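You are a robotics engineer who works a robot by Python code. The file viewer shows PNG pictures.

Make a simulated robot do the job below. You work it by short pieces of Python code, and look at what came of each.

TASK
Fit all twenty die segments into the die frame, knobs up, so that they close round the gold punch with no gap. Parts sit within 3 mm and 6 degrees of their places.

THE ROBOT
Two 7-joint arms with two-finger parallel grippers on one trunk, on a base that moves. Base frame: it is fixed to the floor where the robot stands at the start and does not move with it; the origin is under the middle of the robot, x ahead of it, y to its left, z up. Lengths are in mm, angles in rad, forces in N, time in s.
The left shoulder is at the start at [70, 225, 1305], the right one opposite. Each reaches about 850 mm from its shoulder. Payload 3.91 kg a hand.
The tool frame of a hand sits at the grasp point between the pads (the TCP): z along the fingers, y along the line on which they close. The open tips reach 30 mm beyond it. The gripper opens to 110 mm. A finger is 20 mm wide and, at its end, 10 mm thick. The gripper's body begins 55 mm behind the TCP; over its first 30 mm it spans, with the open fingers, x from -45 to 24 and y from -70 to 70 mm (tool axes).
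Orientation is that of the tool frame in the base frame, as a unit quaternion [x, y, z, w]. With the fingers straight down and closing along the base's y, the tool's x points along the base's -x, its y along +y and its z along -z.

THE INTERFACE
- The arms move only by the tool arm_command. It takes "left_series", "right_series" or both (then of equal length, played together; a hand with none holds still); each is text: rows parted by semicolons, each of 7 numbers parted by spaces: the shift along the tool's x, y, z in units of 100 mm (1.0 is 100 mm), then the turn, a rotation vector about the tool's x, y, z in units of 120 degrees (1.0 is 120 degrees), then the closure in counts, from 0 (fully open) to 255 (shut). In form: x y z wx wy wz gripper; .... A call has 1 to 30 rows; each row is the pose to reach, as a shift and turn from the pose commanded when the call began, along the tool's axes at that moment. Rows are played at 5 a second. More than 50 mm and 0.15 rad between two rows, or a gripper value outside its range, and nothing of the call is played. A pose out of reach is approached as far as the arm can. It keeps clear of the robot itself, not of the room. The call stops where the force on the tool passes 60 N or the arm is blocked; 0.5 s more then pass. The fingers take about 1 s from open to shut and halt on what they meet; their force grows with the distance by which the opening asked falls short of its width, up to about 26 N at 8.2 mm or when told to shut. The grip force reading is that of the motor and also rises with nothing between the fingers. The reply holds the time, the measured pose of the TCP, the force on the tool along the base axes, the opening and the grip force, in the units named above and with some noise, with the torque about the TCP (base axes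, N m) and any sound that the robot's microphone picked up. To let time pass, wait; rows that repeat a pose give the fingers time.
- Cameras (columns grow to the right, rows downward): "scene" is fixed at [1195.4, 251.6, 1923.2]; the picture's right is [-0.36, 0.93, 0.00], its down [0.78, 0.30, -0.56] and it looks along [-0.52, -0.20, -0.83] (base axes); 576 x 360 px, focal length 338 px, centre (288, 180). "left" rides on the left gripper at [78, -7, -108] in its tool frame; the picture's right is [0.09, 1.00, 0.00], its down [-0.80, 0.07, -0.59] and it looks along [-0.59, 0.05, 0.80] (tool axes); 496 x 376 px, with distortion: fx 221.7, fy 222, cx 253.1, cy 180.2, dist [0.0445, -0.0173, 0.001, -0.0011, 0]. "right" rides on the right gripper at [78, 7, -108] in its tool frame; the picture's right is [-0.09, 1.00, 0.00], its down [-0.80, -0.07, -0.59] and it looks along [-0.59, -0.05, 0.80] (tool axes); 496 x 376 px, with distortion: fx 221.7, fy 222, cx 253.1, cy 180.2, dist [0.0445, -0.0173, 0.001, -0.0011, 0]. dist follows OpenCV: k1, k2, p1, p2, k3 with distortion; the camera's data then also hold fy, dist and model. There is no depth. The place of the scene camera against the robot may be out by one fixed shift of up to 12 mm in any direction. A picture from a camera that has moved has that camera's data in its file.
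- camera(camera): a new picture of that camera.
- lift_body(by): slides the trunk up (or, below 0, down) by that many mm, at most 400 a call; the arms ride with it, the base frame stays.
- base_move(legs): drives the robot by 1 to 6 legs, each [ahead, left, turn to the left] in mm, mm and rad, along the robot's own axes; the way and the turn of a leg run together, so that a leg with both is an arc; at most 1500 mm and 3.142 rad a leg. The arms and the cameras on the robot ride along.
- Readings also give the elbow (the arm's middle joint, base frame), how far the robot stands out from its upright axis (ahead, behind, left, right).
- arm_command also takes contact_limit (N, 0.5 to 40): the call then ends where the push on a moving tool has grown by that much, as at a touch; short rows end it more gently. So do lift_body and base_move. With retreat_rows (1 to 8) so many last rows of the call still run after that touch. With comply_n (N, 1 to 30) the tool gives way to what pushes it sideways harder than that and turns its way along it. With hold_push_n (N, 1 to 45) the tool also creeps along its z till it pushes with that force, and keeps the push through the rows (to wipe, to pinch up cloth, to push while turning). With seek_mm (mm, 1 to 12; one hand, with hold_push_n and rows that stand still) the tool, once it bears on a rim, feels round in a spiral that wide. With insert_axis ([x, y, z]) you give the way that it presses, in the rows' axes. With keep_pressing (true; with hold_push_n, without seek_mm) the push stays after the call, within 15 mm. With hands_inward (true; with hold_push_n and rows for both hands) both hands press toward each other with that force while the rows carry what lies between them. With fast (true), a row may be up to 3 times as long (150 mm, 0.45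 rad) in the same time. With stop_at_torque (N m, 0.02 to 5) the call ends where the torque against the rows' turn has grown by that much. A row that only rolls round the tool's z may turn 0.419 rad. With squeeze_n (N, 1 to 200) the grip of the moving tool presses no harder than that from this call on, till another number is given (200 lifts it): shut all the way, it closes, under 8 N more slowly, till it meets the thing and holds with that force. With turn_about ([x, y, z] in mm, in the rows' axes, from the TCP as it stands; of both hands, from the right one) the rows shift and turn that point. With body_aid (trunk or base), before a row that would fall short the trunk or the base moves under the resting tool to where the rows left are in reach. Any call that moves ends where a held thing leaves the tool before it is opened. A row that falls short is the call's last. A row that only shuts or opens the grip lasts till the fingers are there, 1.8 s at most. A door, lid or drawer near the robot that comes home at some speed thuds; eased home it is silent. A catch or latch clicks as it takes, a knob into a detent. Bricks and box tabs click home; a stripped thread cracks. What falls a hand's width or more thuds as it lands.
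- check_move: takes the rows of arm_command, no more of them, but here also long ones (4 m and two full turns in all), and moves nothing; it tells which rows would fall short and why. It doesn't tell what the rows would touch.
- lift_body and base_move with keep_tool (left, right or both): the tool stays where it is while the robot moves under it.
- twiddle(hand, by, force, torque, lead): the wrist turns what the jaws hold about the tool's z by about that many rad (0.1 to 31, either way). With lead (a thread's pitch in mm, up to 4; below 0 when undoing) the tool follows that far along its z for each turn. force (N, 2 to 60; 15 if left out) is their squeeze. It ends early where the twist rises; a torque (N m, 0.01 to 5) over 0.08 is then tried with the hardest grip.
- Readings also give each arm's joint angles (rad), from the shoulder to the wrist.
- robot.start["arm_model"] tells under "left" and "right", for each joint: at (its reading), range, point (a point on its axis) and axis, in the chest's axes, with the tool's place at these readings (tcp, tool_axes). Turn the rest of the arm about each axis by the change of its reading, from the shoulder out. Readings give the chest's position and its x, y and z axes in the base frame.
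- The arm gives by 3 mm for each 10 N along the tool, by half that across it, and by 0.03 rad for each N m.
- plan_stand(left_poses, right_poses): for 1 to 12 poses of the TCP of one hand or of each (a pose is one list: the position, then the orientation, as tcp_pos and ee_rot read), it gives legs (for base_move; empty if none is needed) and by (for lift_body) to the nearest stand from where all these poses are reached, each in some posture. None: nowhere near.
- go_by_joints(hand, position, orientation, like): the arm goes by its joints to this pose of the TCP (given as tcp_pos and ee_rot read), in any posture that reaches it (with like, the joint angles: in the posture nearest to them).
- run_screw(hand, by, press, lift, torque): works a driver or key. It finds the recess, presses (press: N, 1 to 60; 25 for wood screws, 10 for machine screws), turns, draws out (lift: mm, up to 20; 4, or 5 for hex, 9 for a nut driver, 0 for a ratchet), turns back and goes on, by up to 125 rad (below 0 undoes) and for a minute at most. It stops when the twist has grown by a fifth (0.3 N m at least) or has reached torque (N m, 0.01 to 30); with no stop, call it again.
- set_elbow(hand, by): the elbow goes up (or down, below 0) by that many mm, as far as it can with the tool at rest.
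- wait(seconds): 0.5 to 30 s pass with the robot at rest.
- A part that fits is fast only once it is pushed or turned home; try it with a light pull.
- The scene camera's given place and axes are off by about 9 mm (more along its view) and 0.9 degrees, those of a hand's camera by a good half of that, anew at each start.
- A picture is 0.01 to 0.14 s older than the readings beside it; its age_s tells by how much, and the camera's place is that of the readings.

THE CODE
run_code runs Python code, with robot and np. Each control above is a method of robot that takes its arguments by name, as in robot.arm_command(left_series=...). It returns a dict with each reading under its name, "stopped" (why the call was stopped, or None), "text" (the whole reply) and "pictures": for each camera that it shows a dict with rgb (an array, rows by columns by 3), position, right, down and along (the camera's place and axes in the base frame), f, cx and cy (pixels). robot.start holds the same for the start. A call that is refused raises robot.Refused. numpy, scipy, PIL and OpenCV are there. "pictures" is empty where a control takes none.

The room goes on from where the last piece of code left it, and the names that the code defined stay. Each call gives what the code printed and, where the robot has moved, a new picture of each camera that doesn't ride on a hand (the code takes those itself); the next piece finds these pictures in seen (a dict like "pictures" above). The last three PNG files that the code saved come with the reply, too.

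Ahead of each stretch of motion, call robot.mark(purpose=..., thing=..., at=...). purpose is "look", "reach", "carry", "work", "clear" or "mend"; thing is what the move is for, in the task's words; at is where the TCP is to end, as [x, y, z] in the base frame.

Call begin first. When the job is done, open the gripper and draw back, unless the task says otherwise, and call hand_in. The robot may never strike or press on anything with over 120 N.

Request:
begin()

```text
The code runs in /workdir/runs/start0.
time: 0.0
left_tcp_pos: [510.7, -34.7, 1218.6]
left_ee_rot: [0.0, 1.0, 0.0, 0.0]
left_ft_force: [-0.4, -0.3, 0.0]
left_wrist_torque: [0.04, 0.01, 0.0]
left_finger_gap: 109.8
left_gripper_force: 0.2
left_joint angles: [2.201, -0.038, -1.939, 1.204, -1.459, 0.721, 2.735]
left_elbow: [320.3, 194.2, 1473.6]
right_tcp_pos: [344.2, -447.2, 1181.2]
right_ee_rot: [0.0, 1.0, 0.001, -0.002]
right_ft_force: [-0.3, -0.3, 0.0]
right_wrist_torque: [0.01, 0.02, 0.01]
right_finger_gap: 110.2
right_gripper_force: 0.0
right_joint angles: [0.237, 2.206, -0.194, 2.051, -1.333, 0.579, 1.981]
right_elbow: [46.9, -467.2, 1479.3]
trunk travel left (down, up): [-800.0, 140.0]
robot x, y, heading: [-2.2, 2.5, -0.0]
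stands out: [562.0, 265.0, 282.0, 548.0]
chest position: [5.0, -2.9, 1304.9]
chest axes: [[1.0, 0.0, -0.0035], [0.0, 1.0, 0.0022], [0.0035, -0.0022, 1.0]]
at 0 s; pictures: scene
```

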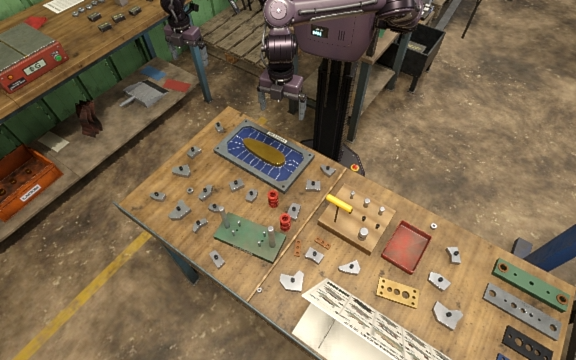

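```python
import numpy as np, cv2, json
from PIL import Image
print(robot.start.keys())
print(robot.start['text'])
print(json.dumps(robot.start['arm_model'],default=str))
for c in ['scene','left','right']:
    r=robot.camera(camera=c)
    p=r['pictures'][c]
    print(c,{k:v for k,v in p.items() if k!='rgb'})
    im=Image.fromarray(p['rgb'])
    im.resize((im.width*3,im.height*3),Image.LANCZOS).save(c+'.png')
print(r.keys())
```

```text
dict_keys(['stopped', 'text', 'time', 'left_tcp_pos', 'left_ee_rot', 'left_ft_force', 'left_wrist_torque', 'left_finger_gap', 'left_gripper_force', 'left_joint angles', 'left_elbow', 'right_tcp_pos', 'right_ee_rot', 'right_ft_force', 'right_wrist_torque', 'right_finger_gap', 'right_gripper_force', 'right_joint angles', 'right_elbow', 'trunk travel left (down, up)', 'robot x, y, heading', 'stands out', 'chest position', 'chest axes', 'pictures', 'arm_model'])
time: 0.0
left_tcp_pos: [510.7, -34.7, 1218.6]
left_ee_rot: [0.0, 1.0, 0.0, 0.0]
left_ft_force: [-0.4, -0.3, 0.0]
left_wrist_torque: [0.04, 0.01, 0.0]
left_finger_gap: 109.8
left_gripper_force: 0.2
left_joint angles: [2.201, -0.038, -1.939, 1.204, -1.459, 0.721, 2.735]
left_elbow: [320.3, 194.2, 1473.6]
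right_tcp_pos: [344.2, -447.2, 1181.2]
right_ee_rot: [0.0, 1.0, 0.001, -0.002]
right_ft_force: [-0.3, -0.3, 0.0]
right_wrist_torque: [0.01, 0.02, 0.01]
right_finger_gap: 110.2
right_gripper_force: 0.0
right_joint angles: [0.237, 2.206, -0.194, 2.051, -1.333, 0.579, 1.981]
right_elbow: [46.9, -467.2, 1479.3]
trunk travel left (down, up): [-800.0, 140.0]
robot x, y, heading: [-2.2, 2.5, -0.0]
stands out: [562.0, 265.0, 282.0, 548.0]
chest position: [5.0, -2.9, 1304.9]
chest axes: [[1.0, 0.0, -0.0035], [0.0, 1.0, 0.0022], [0.0035, -0.0022, 1.0]]
{"left": {"at": [2.20156, -0.03857, -1.93993, 1.20428, -1.45979, 0.72152, 2.73458], "range": [[-1.15192, 2.96706], [-0.40143, 2.56563], [-2.56563, 2.56563], [0.03491, 2.51327], [-1.46608, 1.46608], [-2.00713, 2.00713], [-3.00197, 3.00197]], "point": [[65.5, 157.8, 0.1], [65.5, 227.8, -0.1], [137.9, 224.5, 53.2], [310.7, 198.0, 171.4], [455.7, -48.0, 162.6], [501.6, -28.6, 106.5], [502.0, -28.8, 51.6]], "axis": [[0.0, -1.0, 0.0022], [-0.5925, 0.0018, 0.8056], [-0.805, 0.0373, -0.5921], [0.5638, 0.3589, -0.7439], [-0.6854, -0.2993, -0.6639], [-0.3956, 0.9184, -0.0057], [-0.0064, 0.0035, 1.0]], "slides": [false, false, false, false, false, false, false], "tcp": [502.8, -29.3, -83.4], "tool_axes": [[-1.0, 0.0002, -0.0064], [0.0002, 1.0, -0.0035], [0.0064, -0.0035, -1.0]]}, "right": {"at": [0.23754, 2.20679, -0.19321, 2.05059, -1.33413, 0.5798, 1.9813], "range": [[-1.15192, 2.96706], [-0.40143, 2.56563], [-2.56563, 2.56563], [0.03491, 2.51327], [-1.46608, 1.46608], [-2.00713, 2.00713], [-3.00197, 3.00197]], "point": [[65.5, -152.2, 0.8], [65.5, -222.2, 0.9], [52.7, -294.5, 53.0], [42.8, -465.4, 176.1], [318.3, -403.8, 132.4], [335.0, -441.7, 69.9], [335.3, -441.9, 14.9]], "axis": [[0.0, -1.0, 0.0022], [-0.9711, -0.0005, -0.2387], [-0.1418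, -0.8033, 0.5785], [-0.002, 0.5846, 0.8113], [0.3312, -0.7651, 0.5522], [0.9168, 0.3994, 0.0035], [0.0052, -0.0033, -1.0]], "slides": [false, false, false, false, false, false, false], "tcp": [336.0, -442.3, -120.1], "tool_axes": [[-1.0, -0.0004, -0.0052], [-0.0004, 1.0, -0.0033], [0.0052, -0.0033, -1.0]]}}
scene {'position': array([1195.4,  251.6, 1923.2]), 'right': array([-0.3588,  0.9334,  0.    ]), 'down': array([ 0.7762,  0.2984, -0.5554]), 'along': array([-0.5184, -0.1993, -0.8316]), 'f': 338.5, 'cx': 288.0, 'cy': 180.0, 'age_s': 0.103}
left {'position': array([ 433.5,  -40.4, 1324.9]), 'right': array([-8.780e-02,  9.961e-01,  6.000e-04]), 'down': array([0.8009, 0.0703, 0.5947]), 'along': array([ 0.5924,  0.0527, -0.804 ]), 'f': 221.7, 'cx': 253.1, 'cy': 180.2, 'fy': 222.0, 'dist': array([ 0.0445, -0.0173,  0.001 , -0.0011,  0.    ]), 'model': 'radial', 'age_s': 0.013}
right {'position': array([ 266.4, -439. , 1287.6]), 'right': array([0.0866, 0.9963, 0.001 ]), 'down': array([ 0.8028, -0.0704,  0.5922]), 'along': array([ 0.59  , -0.0504, -0.8058]), 'f': 221.7, 'cx': 253.1, 'cy': 180.2, 'fy': 222.0, 'dist': array([ 0.0445, -0.0173,  0.001 , -0.0011,  0.    ]), 'model': 'radial', 'age_s': 0.045}
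dict_keys(['stopped', 'text', 'taken', 'pictures'])
at 0 s; pictures: scene.png, left.png, right.png
```

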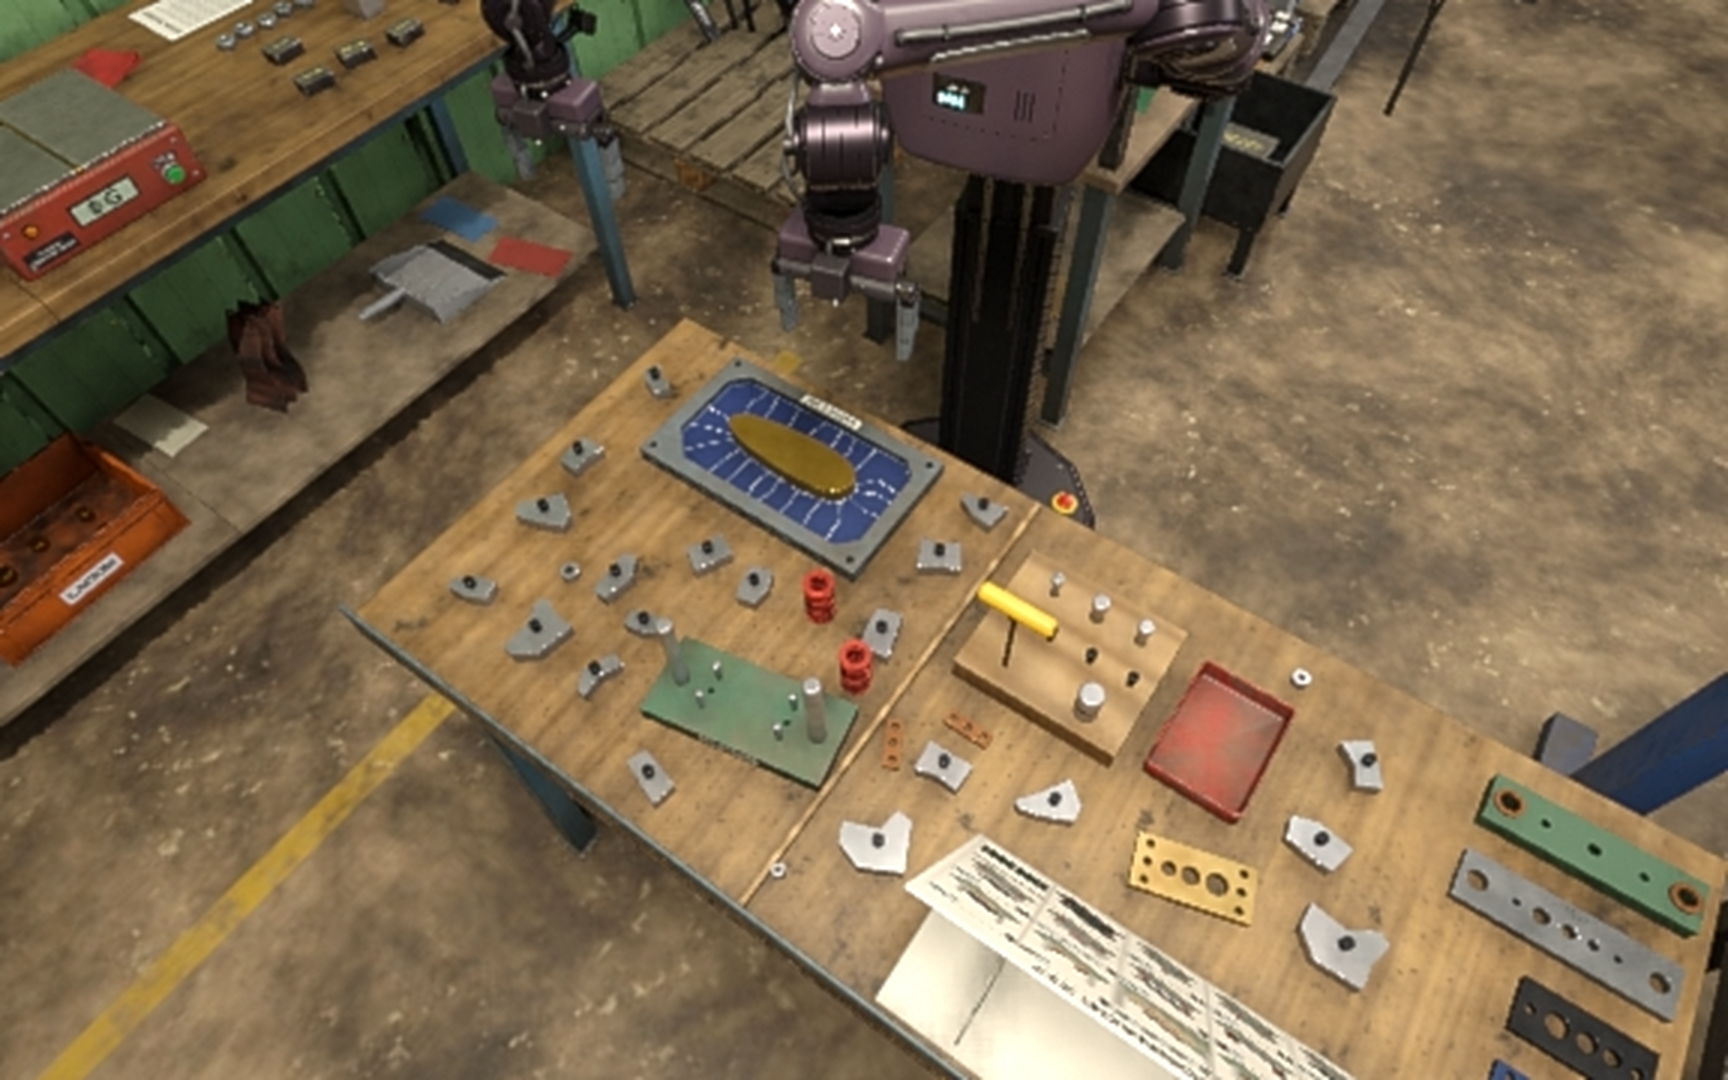

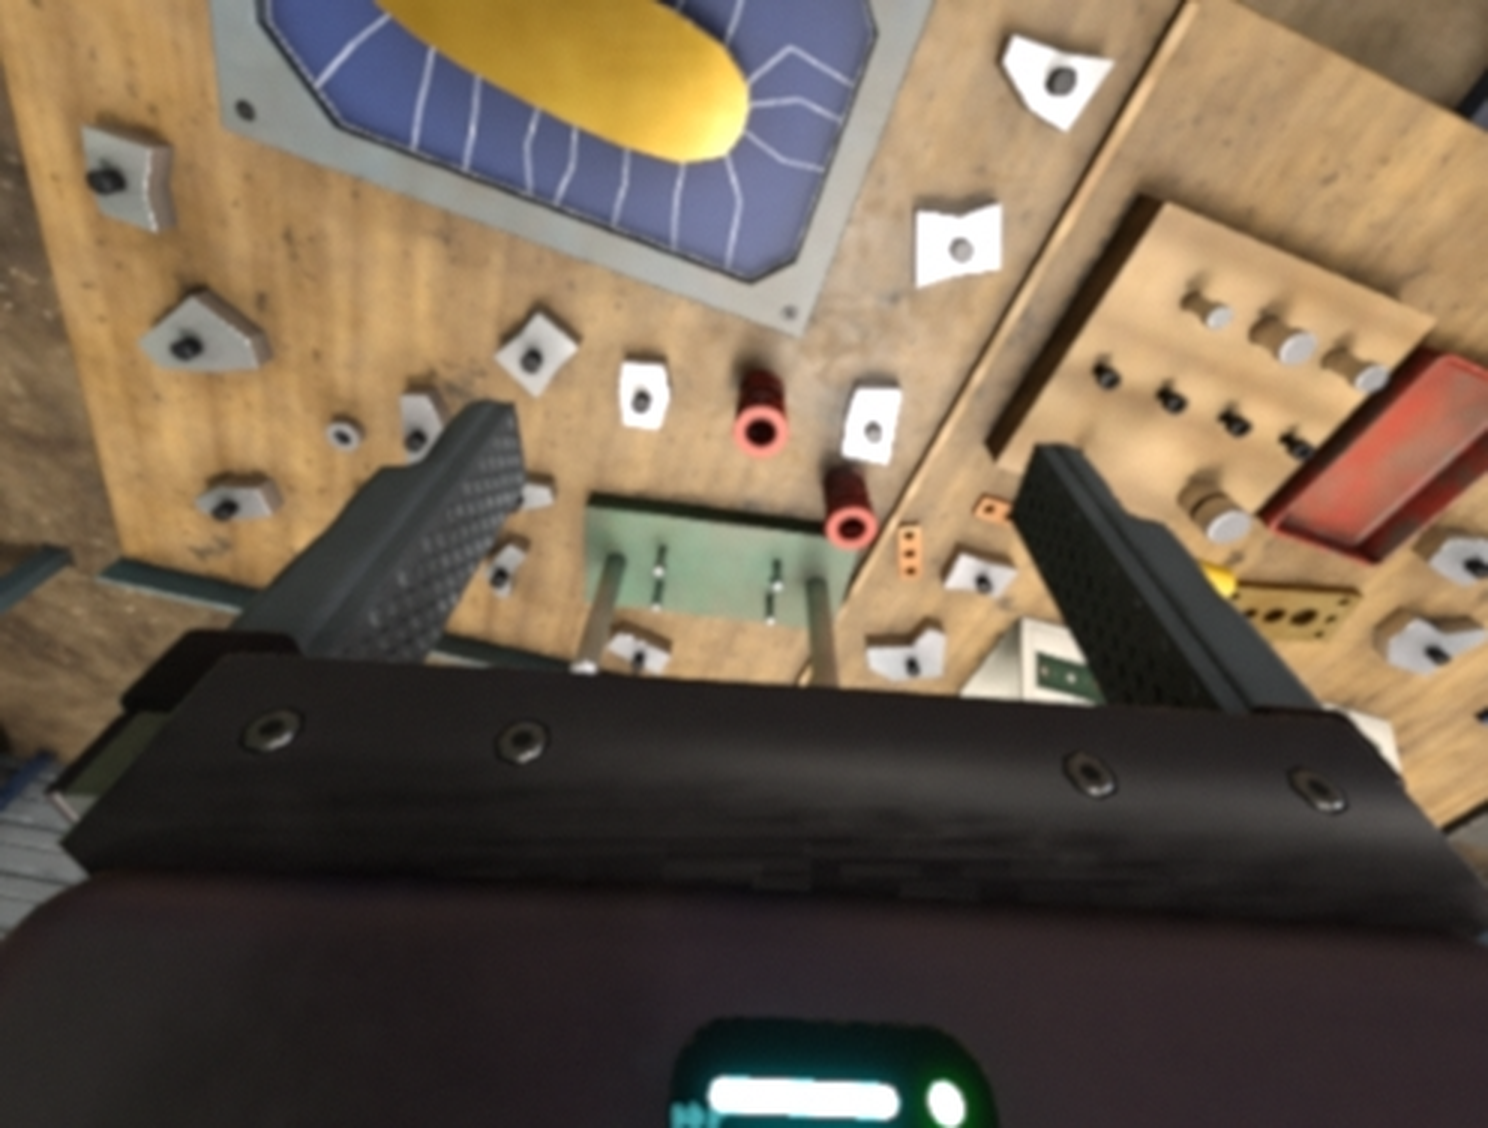

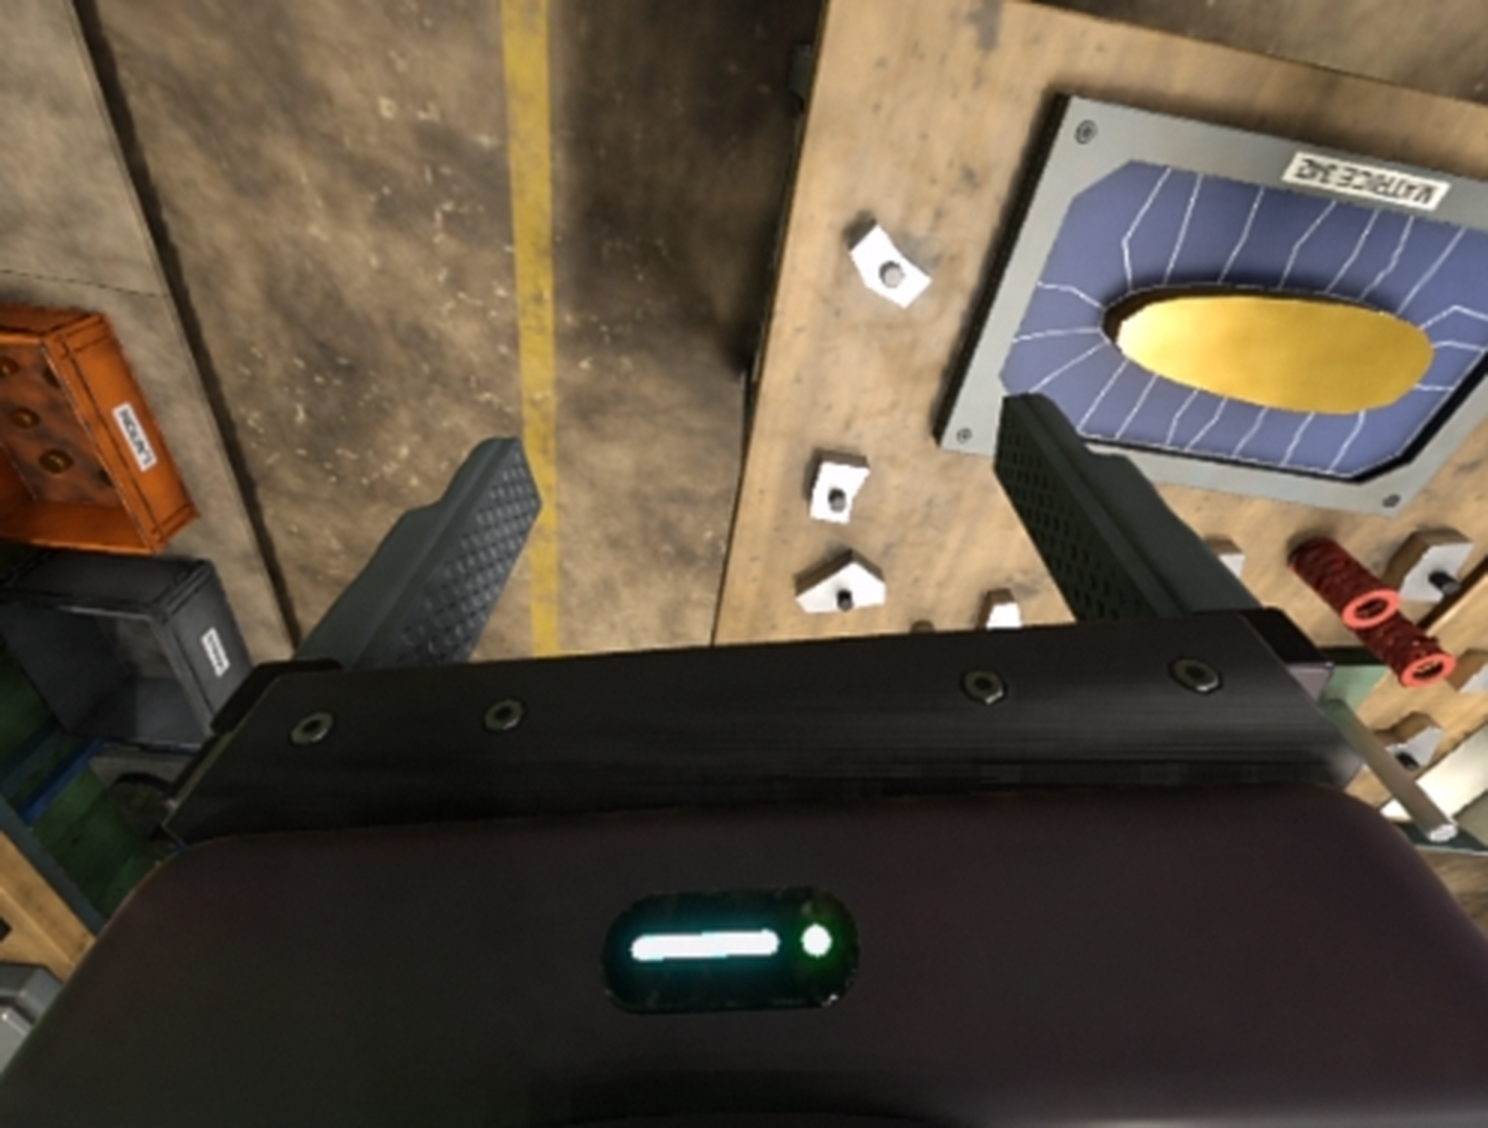

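```python
from scipy.spatial.transform import Rotation as Rot
from scipy.optimize import least_squares
import pickle, os
def grab(c,n=8):
    ims=[];ps=[]
    for i in range(n):
        p=robot.camera(camera=c)['pictures'][c]; ims.append(p['rgb'].astype(np.float32)); ps.append(p)
    q=dict(ps[-1]); q['rgb']=np.mean(ims,0); q['sd']=np.std(ims,0).mean()
    q['allpos']=np.array([p['position'] for p in ps])
    for k in ['position','right','down','along']:
        q[k]=np.mean([p[k] for p in ps],0)
    q['cam']=c
    return q
V0={c:grab(c,12) for c in ['scene','left','right']}
for c in V0: print(c,V0[c]['sd'],V0[c]['allpos'].std(0))
print(robot.camera(camera='left')['text'])
def camR(p):
    R=np.array([p['right'],p['down'],p['along']]).T
    u,s,vt=np.linalg.svd(R); return u@vt
def Kd(p):
    return np.array([[p['f'],0,p['cx']],[0,p.get('fy',p['f']),p['cy']],[0,0,1.]]), np.array(p.get('dist',np.zeros(5)),float)
def proj(p,X):
    X=np.asarray(X,float); sh=X.shape[:-1]
    Y=(X.reshape(-1,3)-p['position'])@camR(p)
    K,d=Kd(p)
    x=Y[:,0]/Y[:,2];y=Y[:,1]/Y[:,2]
    r2=x*x+y*y; rad=1+d[0]*r2+d[1]*r2*r2+d[4]*r2**3
    xd=x*rad+2*d[2]*x*y+d[3]*(r2+2*x*x); yd=y*rad+d[2]*(r2+2*y*y)+2*d[3]*x*y
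    uv=np.stack([K[0,0]*xd+K[0,2],K[1,1]*yd+K[1,2]],-1)
    uv[(Y[:,2]<=1)|(r2>3.0)]=-1e4
    return uv.reshape(*sh,2)
def ray(p,uv):
    K,d=Kd(p)
    uv=np.asarray(uv,float).reshape(-1,1,2)
    n=cv2.undistortPointsIter(uv,K,d,None,None,(cv2.TERM_CRITERIA_COUNT|cv2.TERM_CRITERIA_EPS,50,1e-9)).reshape(-1,2)
    v=np.c_[n,np.ones(len(n))]@camR(p).T
    return v/np.linalg.norm(v,axis=1,keepdims=True)
def onz(p,uv,z):
    v=ray(p,uv); t=(z-p['position'][2])/v[:,2]
    return p['position']+v*t[:,None]
def tri(obs):
    A=np.zeros((3,3));b=np.zeros(3)
    for p,uv in obs:
        v=ray(p,uv)[0]; M=np.eye(3)-np.outer(v,v); A+=M;b+=M@p['position']
    X=np.linalg.solve(A,b)
    return X,[np.round(proj(p,X)-uv,1) for p,uv in obs]
def u3(x,y,s=3): return np.array([(x+.5)/s-.5,(y+.5)/s-.5])
S,L,Rr=V0['scene'],V0['left'],V0['right']
print(tri([(S,u3(654,444)),(L,u3(245,110)),(Rr,u3(964,435))]))
print(tri([(S,u3(850,560)),(L,u3(790,313)),(Rr,u3(1391,500))]))
print(tri([(S,u3(738,364)),(Rr,u3(1086,131))]))
print(tri([(S,u3(570,570)),(L,u3(343,436))]))
print(tri([(S,u3(545,505)),(L,u3(183,348)),(Rr,u3(845,601))]))
print(tri([(S,u3(819,581)),(L,u3(761,431)),(Rr,u3(1369,608))]))
print(tri([(S,u3(855,652)),(L,u3(851,527)),(Rr,u3(1427,669))]))
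print(tri([(S,u3(812,686)),(Rr,u3(1441,830))]))
print(tri([(S,u3(665,626)),(L,u3(586,667))]))
print(tri([(S,u3(1091,695)),(L,u3(1228,524))]))
```

```text
scene 0.7363595 [2.27373675e-13 5.68434189e-14 4.54747351e-13]
left 3.5140767 [0.00000000e+00 7.10542736e-15 2.27373675e-13]
right 1.836999 [5.68434189e-14 0.00000000e+00 2.27373675e-13]
taken
(array([ 492.72790886, -319.57848606,  872.92576517]), [array([-0. , -0.9]), array([3.3, 0.9]), array([-1.3,  0.7])])
(array([573.42782979,  -7.0767081 , 873.20577918]), [array([ 0., -0.]), array([ 0.3, -0.6]), array([-0.5,  0.6])])
(array([ 320.68705639, -273.08215241,  871.23248567]), [array([ 0.8, -0.4]), array([-2.2,  2. ])])
(array([ 702.50878569, -332.27300052,  860.32697826]), [array([-0.9, -0.6]), array([ 2.1, -0.2])])
(array([ 634.18135758, -402.87048601,  877.98587729]), [array([-0.7, -1.2]), array([ 4.6, -0. ]), array([-0.8,  0.6])])
(array([639.74263916, -20.84038324, 914.99809916]), [array([-0.4,  0.2]), array([ 0.3, -1. ]), array([0.6, 0.6])])
(array([711.45374417,  52.65409255, 915.7027702 ]), [array([-0.3,  0.4]), array([ 0. , -1.5]), array([0.8, 1.1])])
(array([799.53474598,  42.07998495, 995.2713859 ]), [array([-0.1,  0. ]), array([ 0.2, -0. ])])
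(array([ 792.25086731, -128.55339267,  998.85968292]), [array([-0.9, -0.4]), array([ 1.4, -0.4])])
(array([676.35039921, 310.39722336, 935.63841838]), [array([ 0.3, -0.1]), array([-0.7,  0.1])])
at 0 s; pictures: none, as the robot has not moved
```

```python
def ortho(p,z,x0,x1,y0,y1,s=2.0,interp=cv2.INTER_CUBIC):
    # image: up = +x, left = +y (as robot looks down)
    xs=x1-(np.arange(int((x1-x0)*s))+.5)/s; ys=y1-(np.arange(int((y1-y0)*s))+.5)/s
    X,Y=np.meshgrid(xs,ys,indexing='ij')
    uv=proj(p,np.stack([X,Y,np.full_like(X,z)],-1)).astype(np.float32)
    return cv2.remap(p['rgb'].astype(np.float32),uv[...,0],uv[...,1],interp,borderMode=cv2.BORDER_CONSTANT)
def u8(a): return np.ascontiguousarray(np.clip(a,0,255).astype(np.uint8))
def grid(im,x0,x1,y0,y1,s,step=100):
    im=u8(im)
    for x in np.arange(np.ceil(x0/step)*step,x1,step):
        r=int((x1-x)*s); cv2.line(im,(0,r),(12,r),(0,255,255),1); cv2.putText(im,str(int(x)),(14,r+4),0,0.45,(0,255,255),1)
        for y in np.arange(np.ceil(y0/step)*step,y1,step):
            c=int((y1-y)*s); cv2.drawMarker(im,(c,r),(0,255,255),cv2.MARKER_CROSS,7,1)
    for y in np.arange(np.ceil(y0/step)*step,y1,step):
        c=int((y1-y)*s); cv2.putText(im,str(int(y)),(c-14,14),0,0.45,(0,255,255),1)
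    return im
def save(im,n): Image.fromarray(u8(im)).save(n)
b=(200,1050,-560,950)
save(grid(ortho(S,870,*b,s=1.25),*b,1.25),'o_s.png')
b=(250,950,-520,400)
save(grid(ortho(L,870,*b,s=1.8),*b,1.8),'o_l.png')
b=(250,700,-520,100)
save(grid(ortho(Rr,860,*b,s=2.5),*b,2.5),'o_r.png')
```

```text
at 0 s; pictures: o_s.png, o_l.png, o_r.png
```

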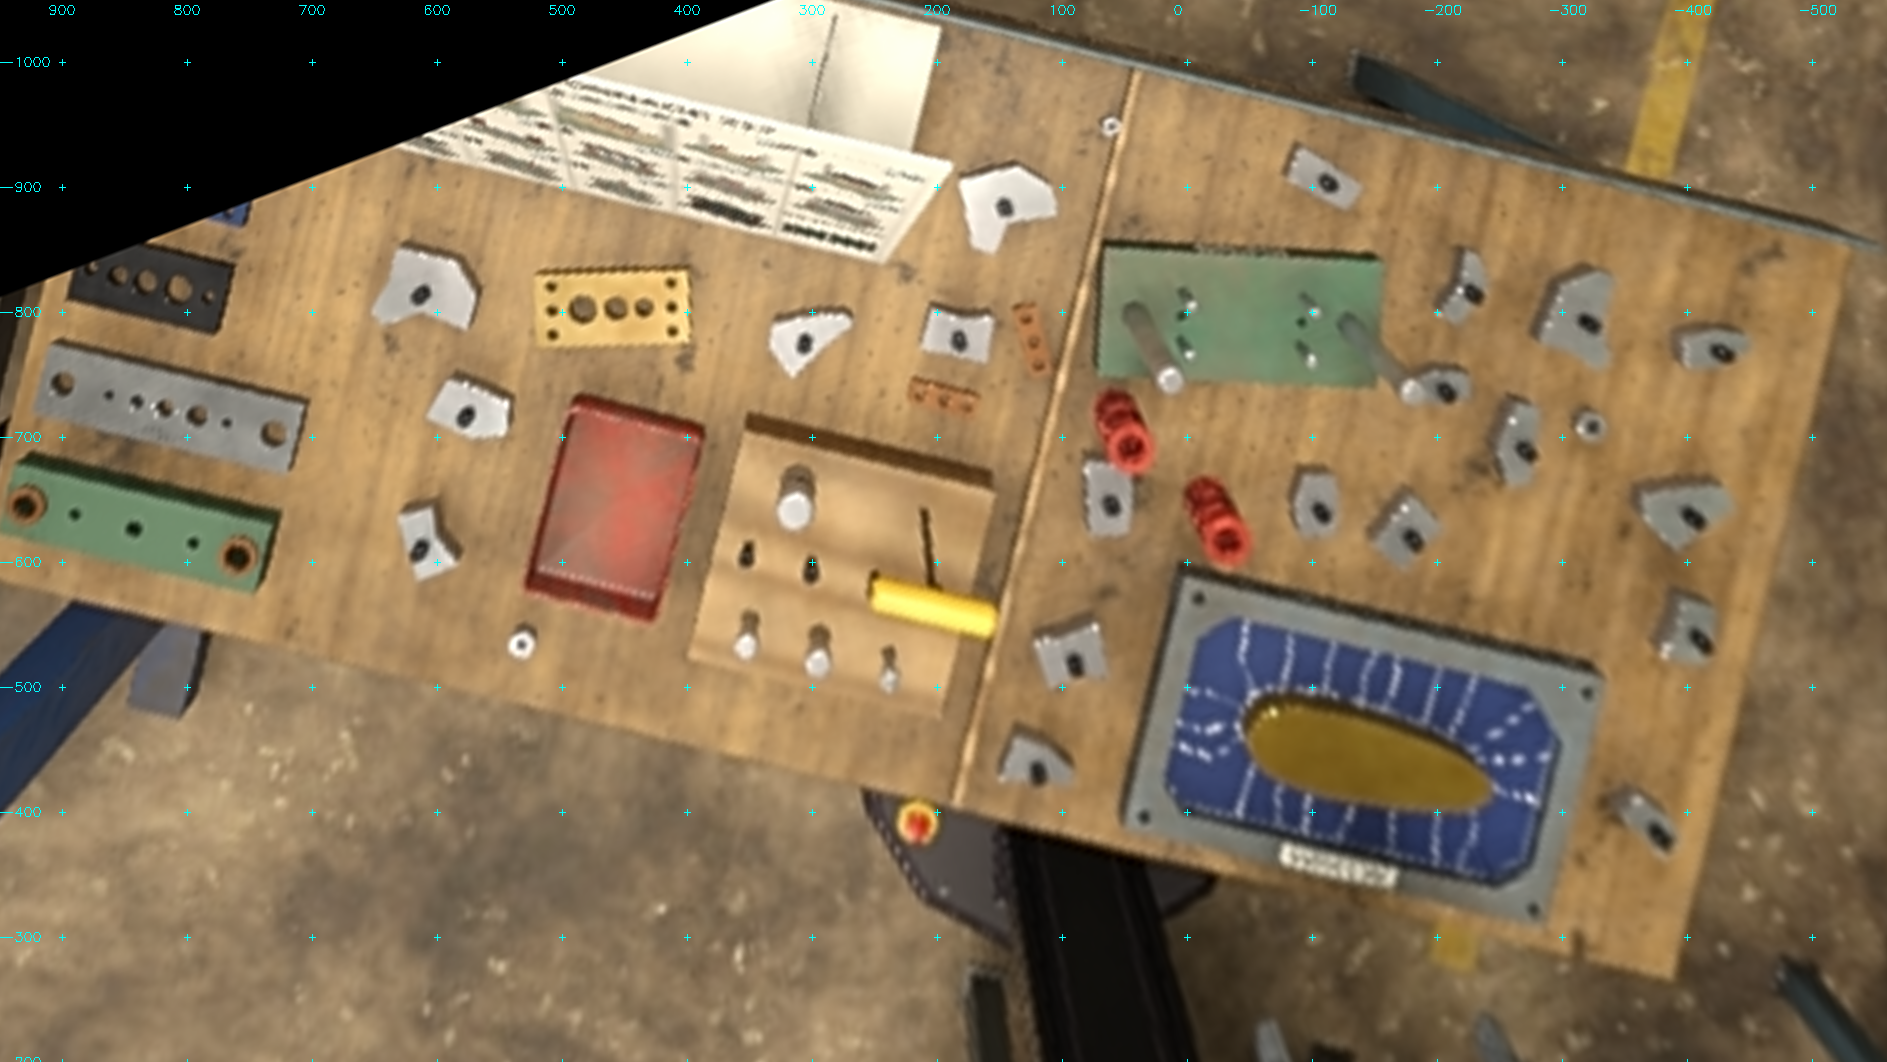

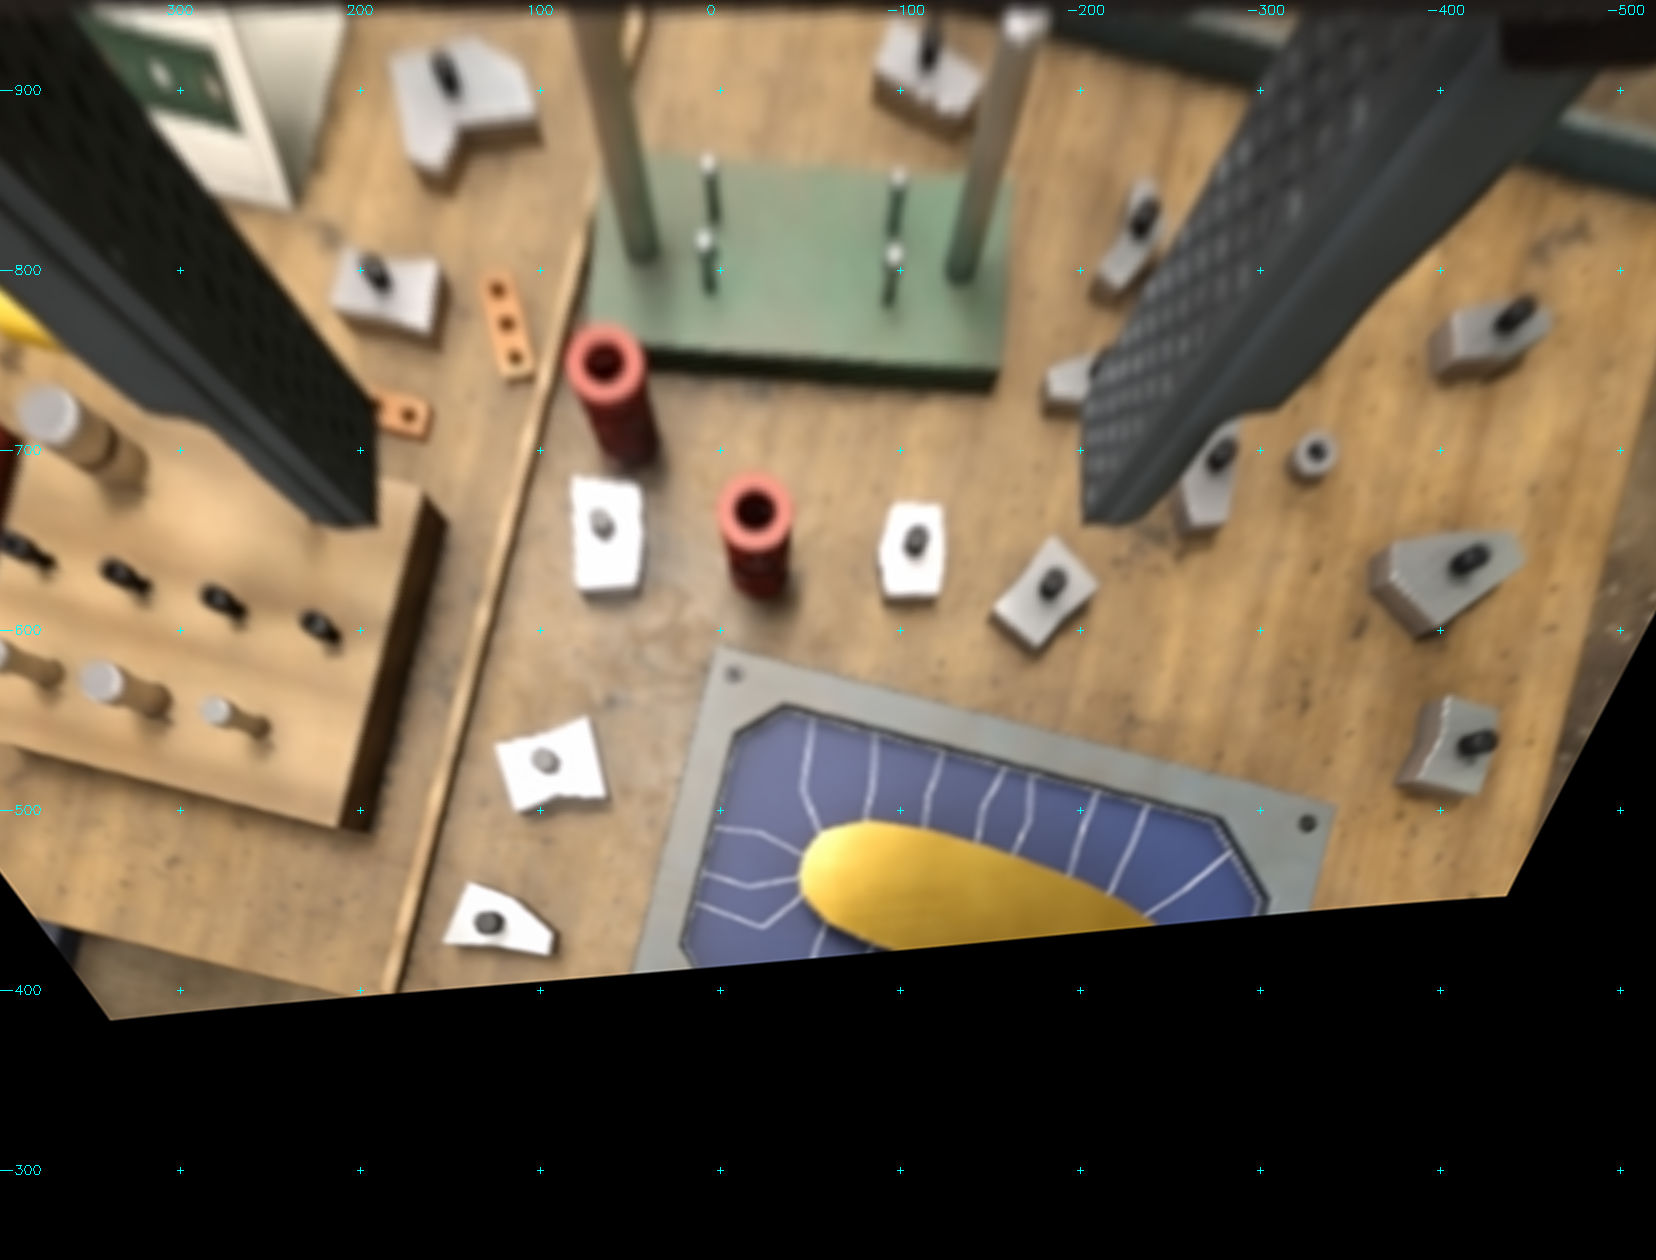

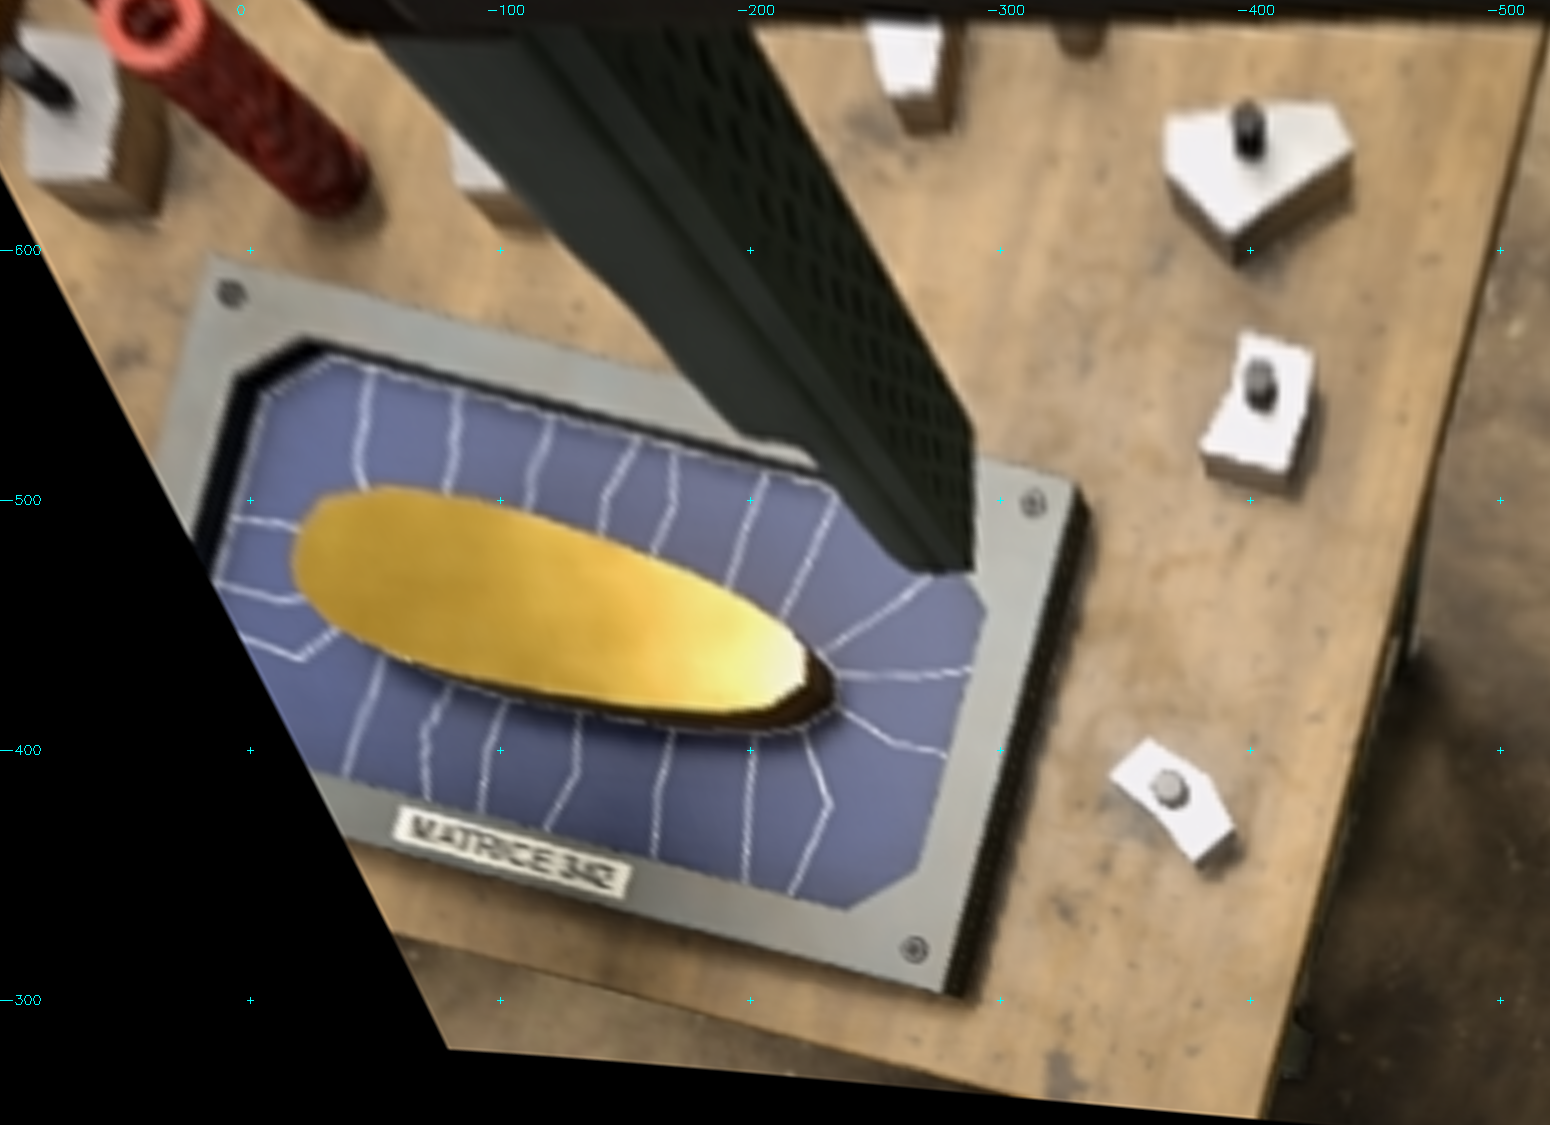

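```python
P0={1:(388,-374),2:(542,-405),3:(638,-402),4:(770,-424),5:(795,-318),6:(692,-268),7:(740,-204),8:(817,-225),9:(622,-177),10:(644,-104),
11:(648,62),12:(522,91),13:(437,122),14:(905,-110),15:(780,184),16:(886,146),17:(778,307),18:(613,614),19:(720,578),20:(817,614)}
def tile(ims,nc):
    h,w=ims[0].shape[:2]; nr=(len(ims)+nc-1)//nc
    out=np.zeros((nr*h,nc*w,3),np.uint8)
    for i,im in enumerate(ims): out[i//nc*h:(i//nc+1)*h,i%nc*w:(i%nc+1)*w]=u8(im)
    return out
for nm,p in (('ps',S),('pl',L)):
    ims=[]
    for k,(x,y) in P0.items():
        im=u8(ortho(p,872,x-55,x+55,y-55,y+55,s=3)); cv2.putText(im,str(k),(5,20),0,0.7,(0,255,255),2); ims.append(im)
    save(tile(ims,5),nm+'.png')
b=(290,610,-350,70)
a=[grid(ortho(p,862,*b,s=3),*b,3,50) for p in (Rr,S)]
save(np.vstack(a),'fr.png')
```

```text
at 0 s; pictures: ps.png, pl.png, fr.png
```

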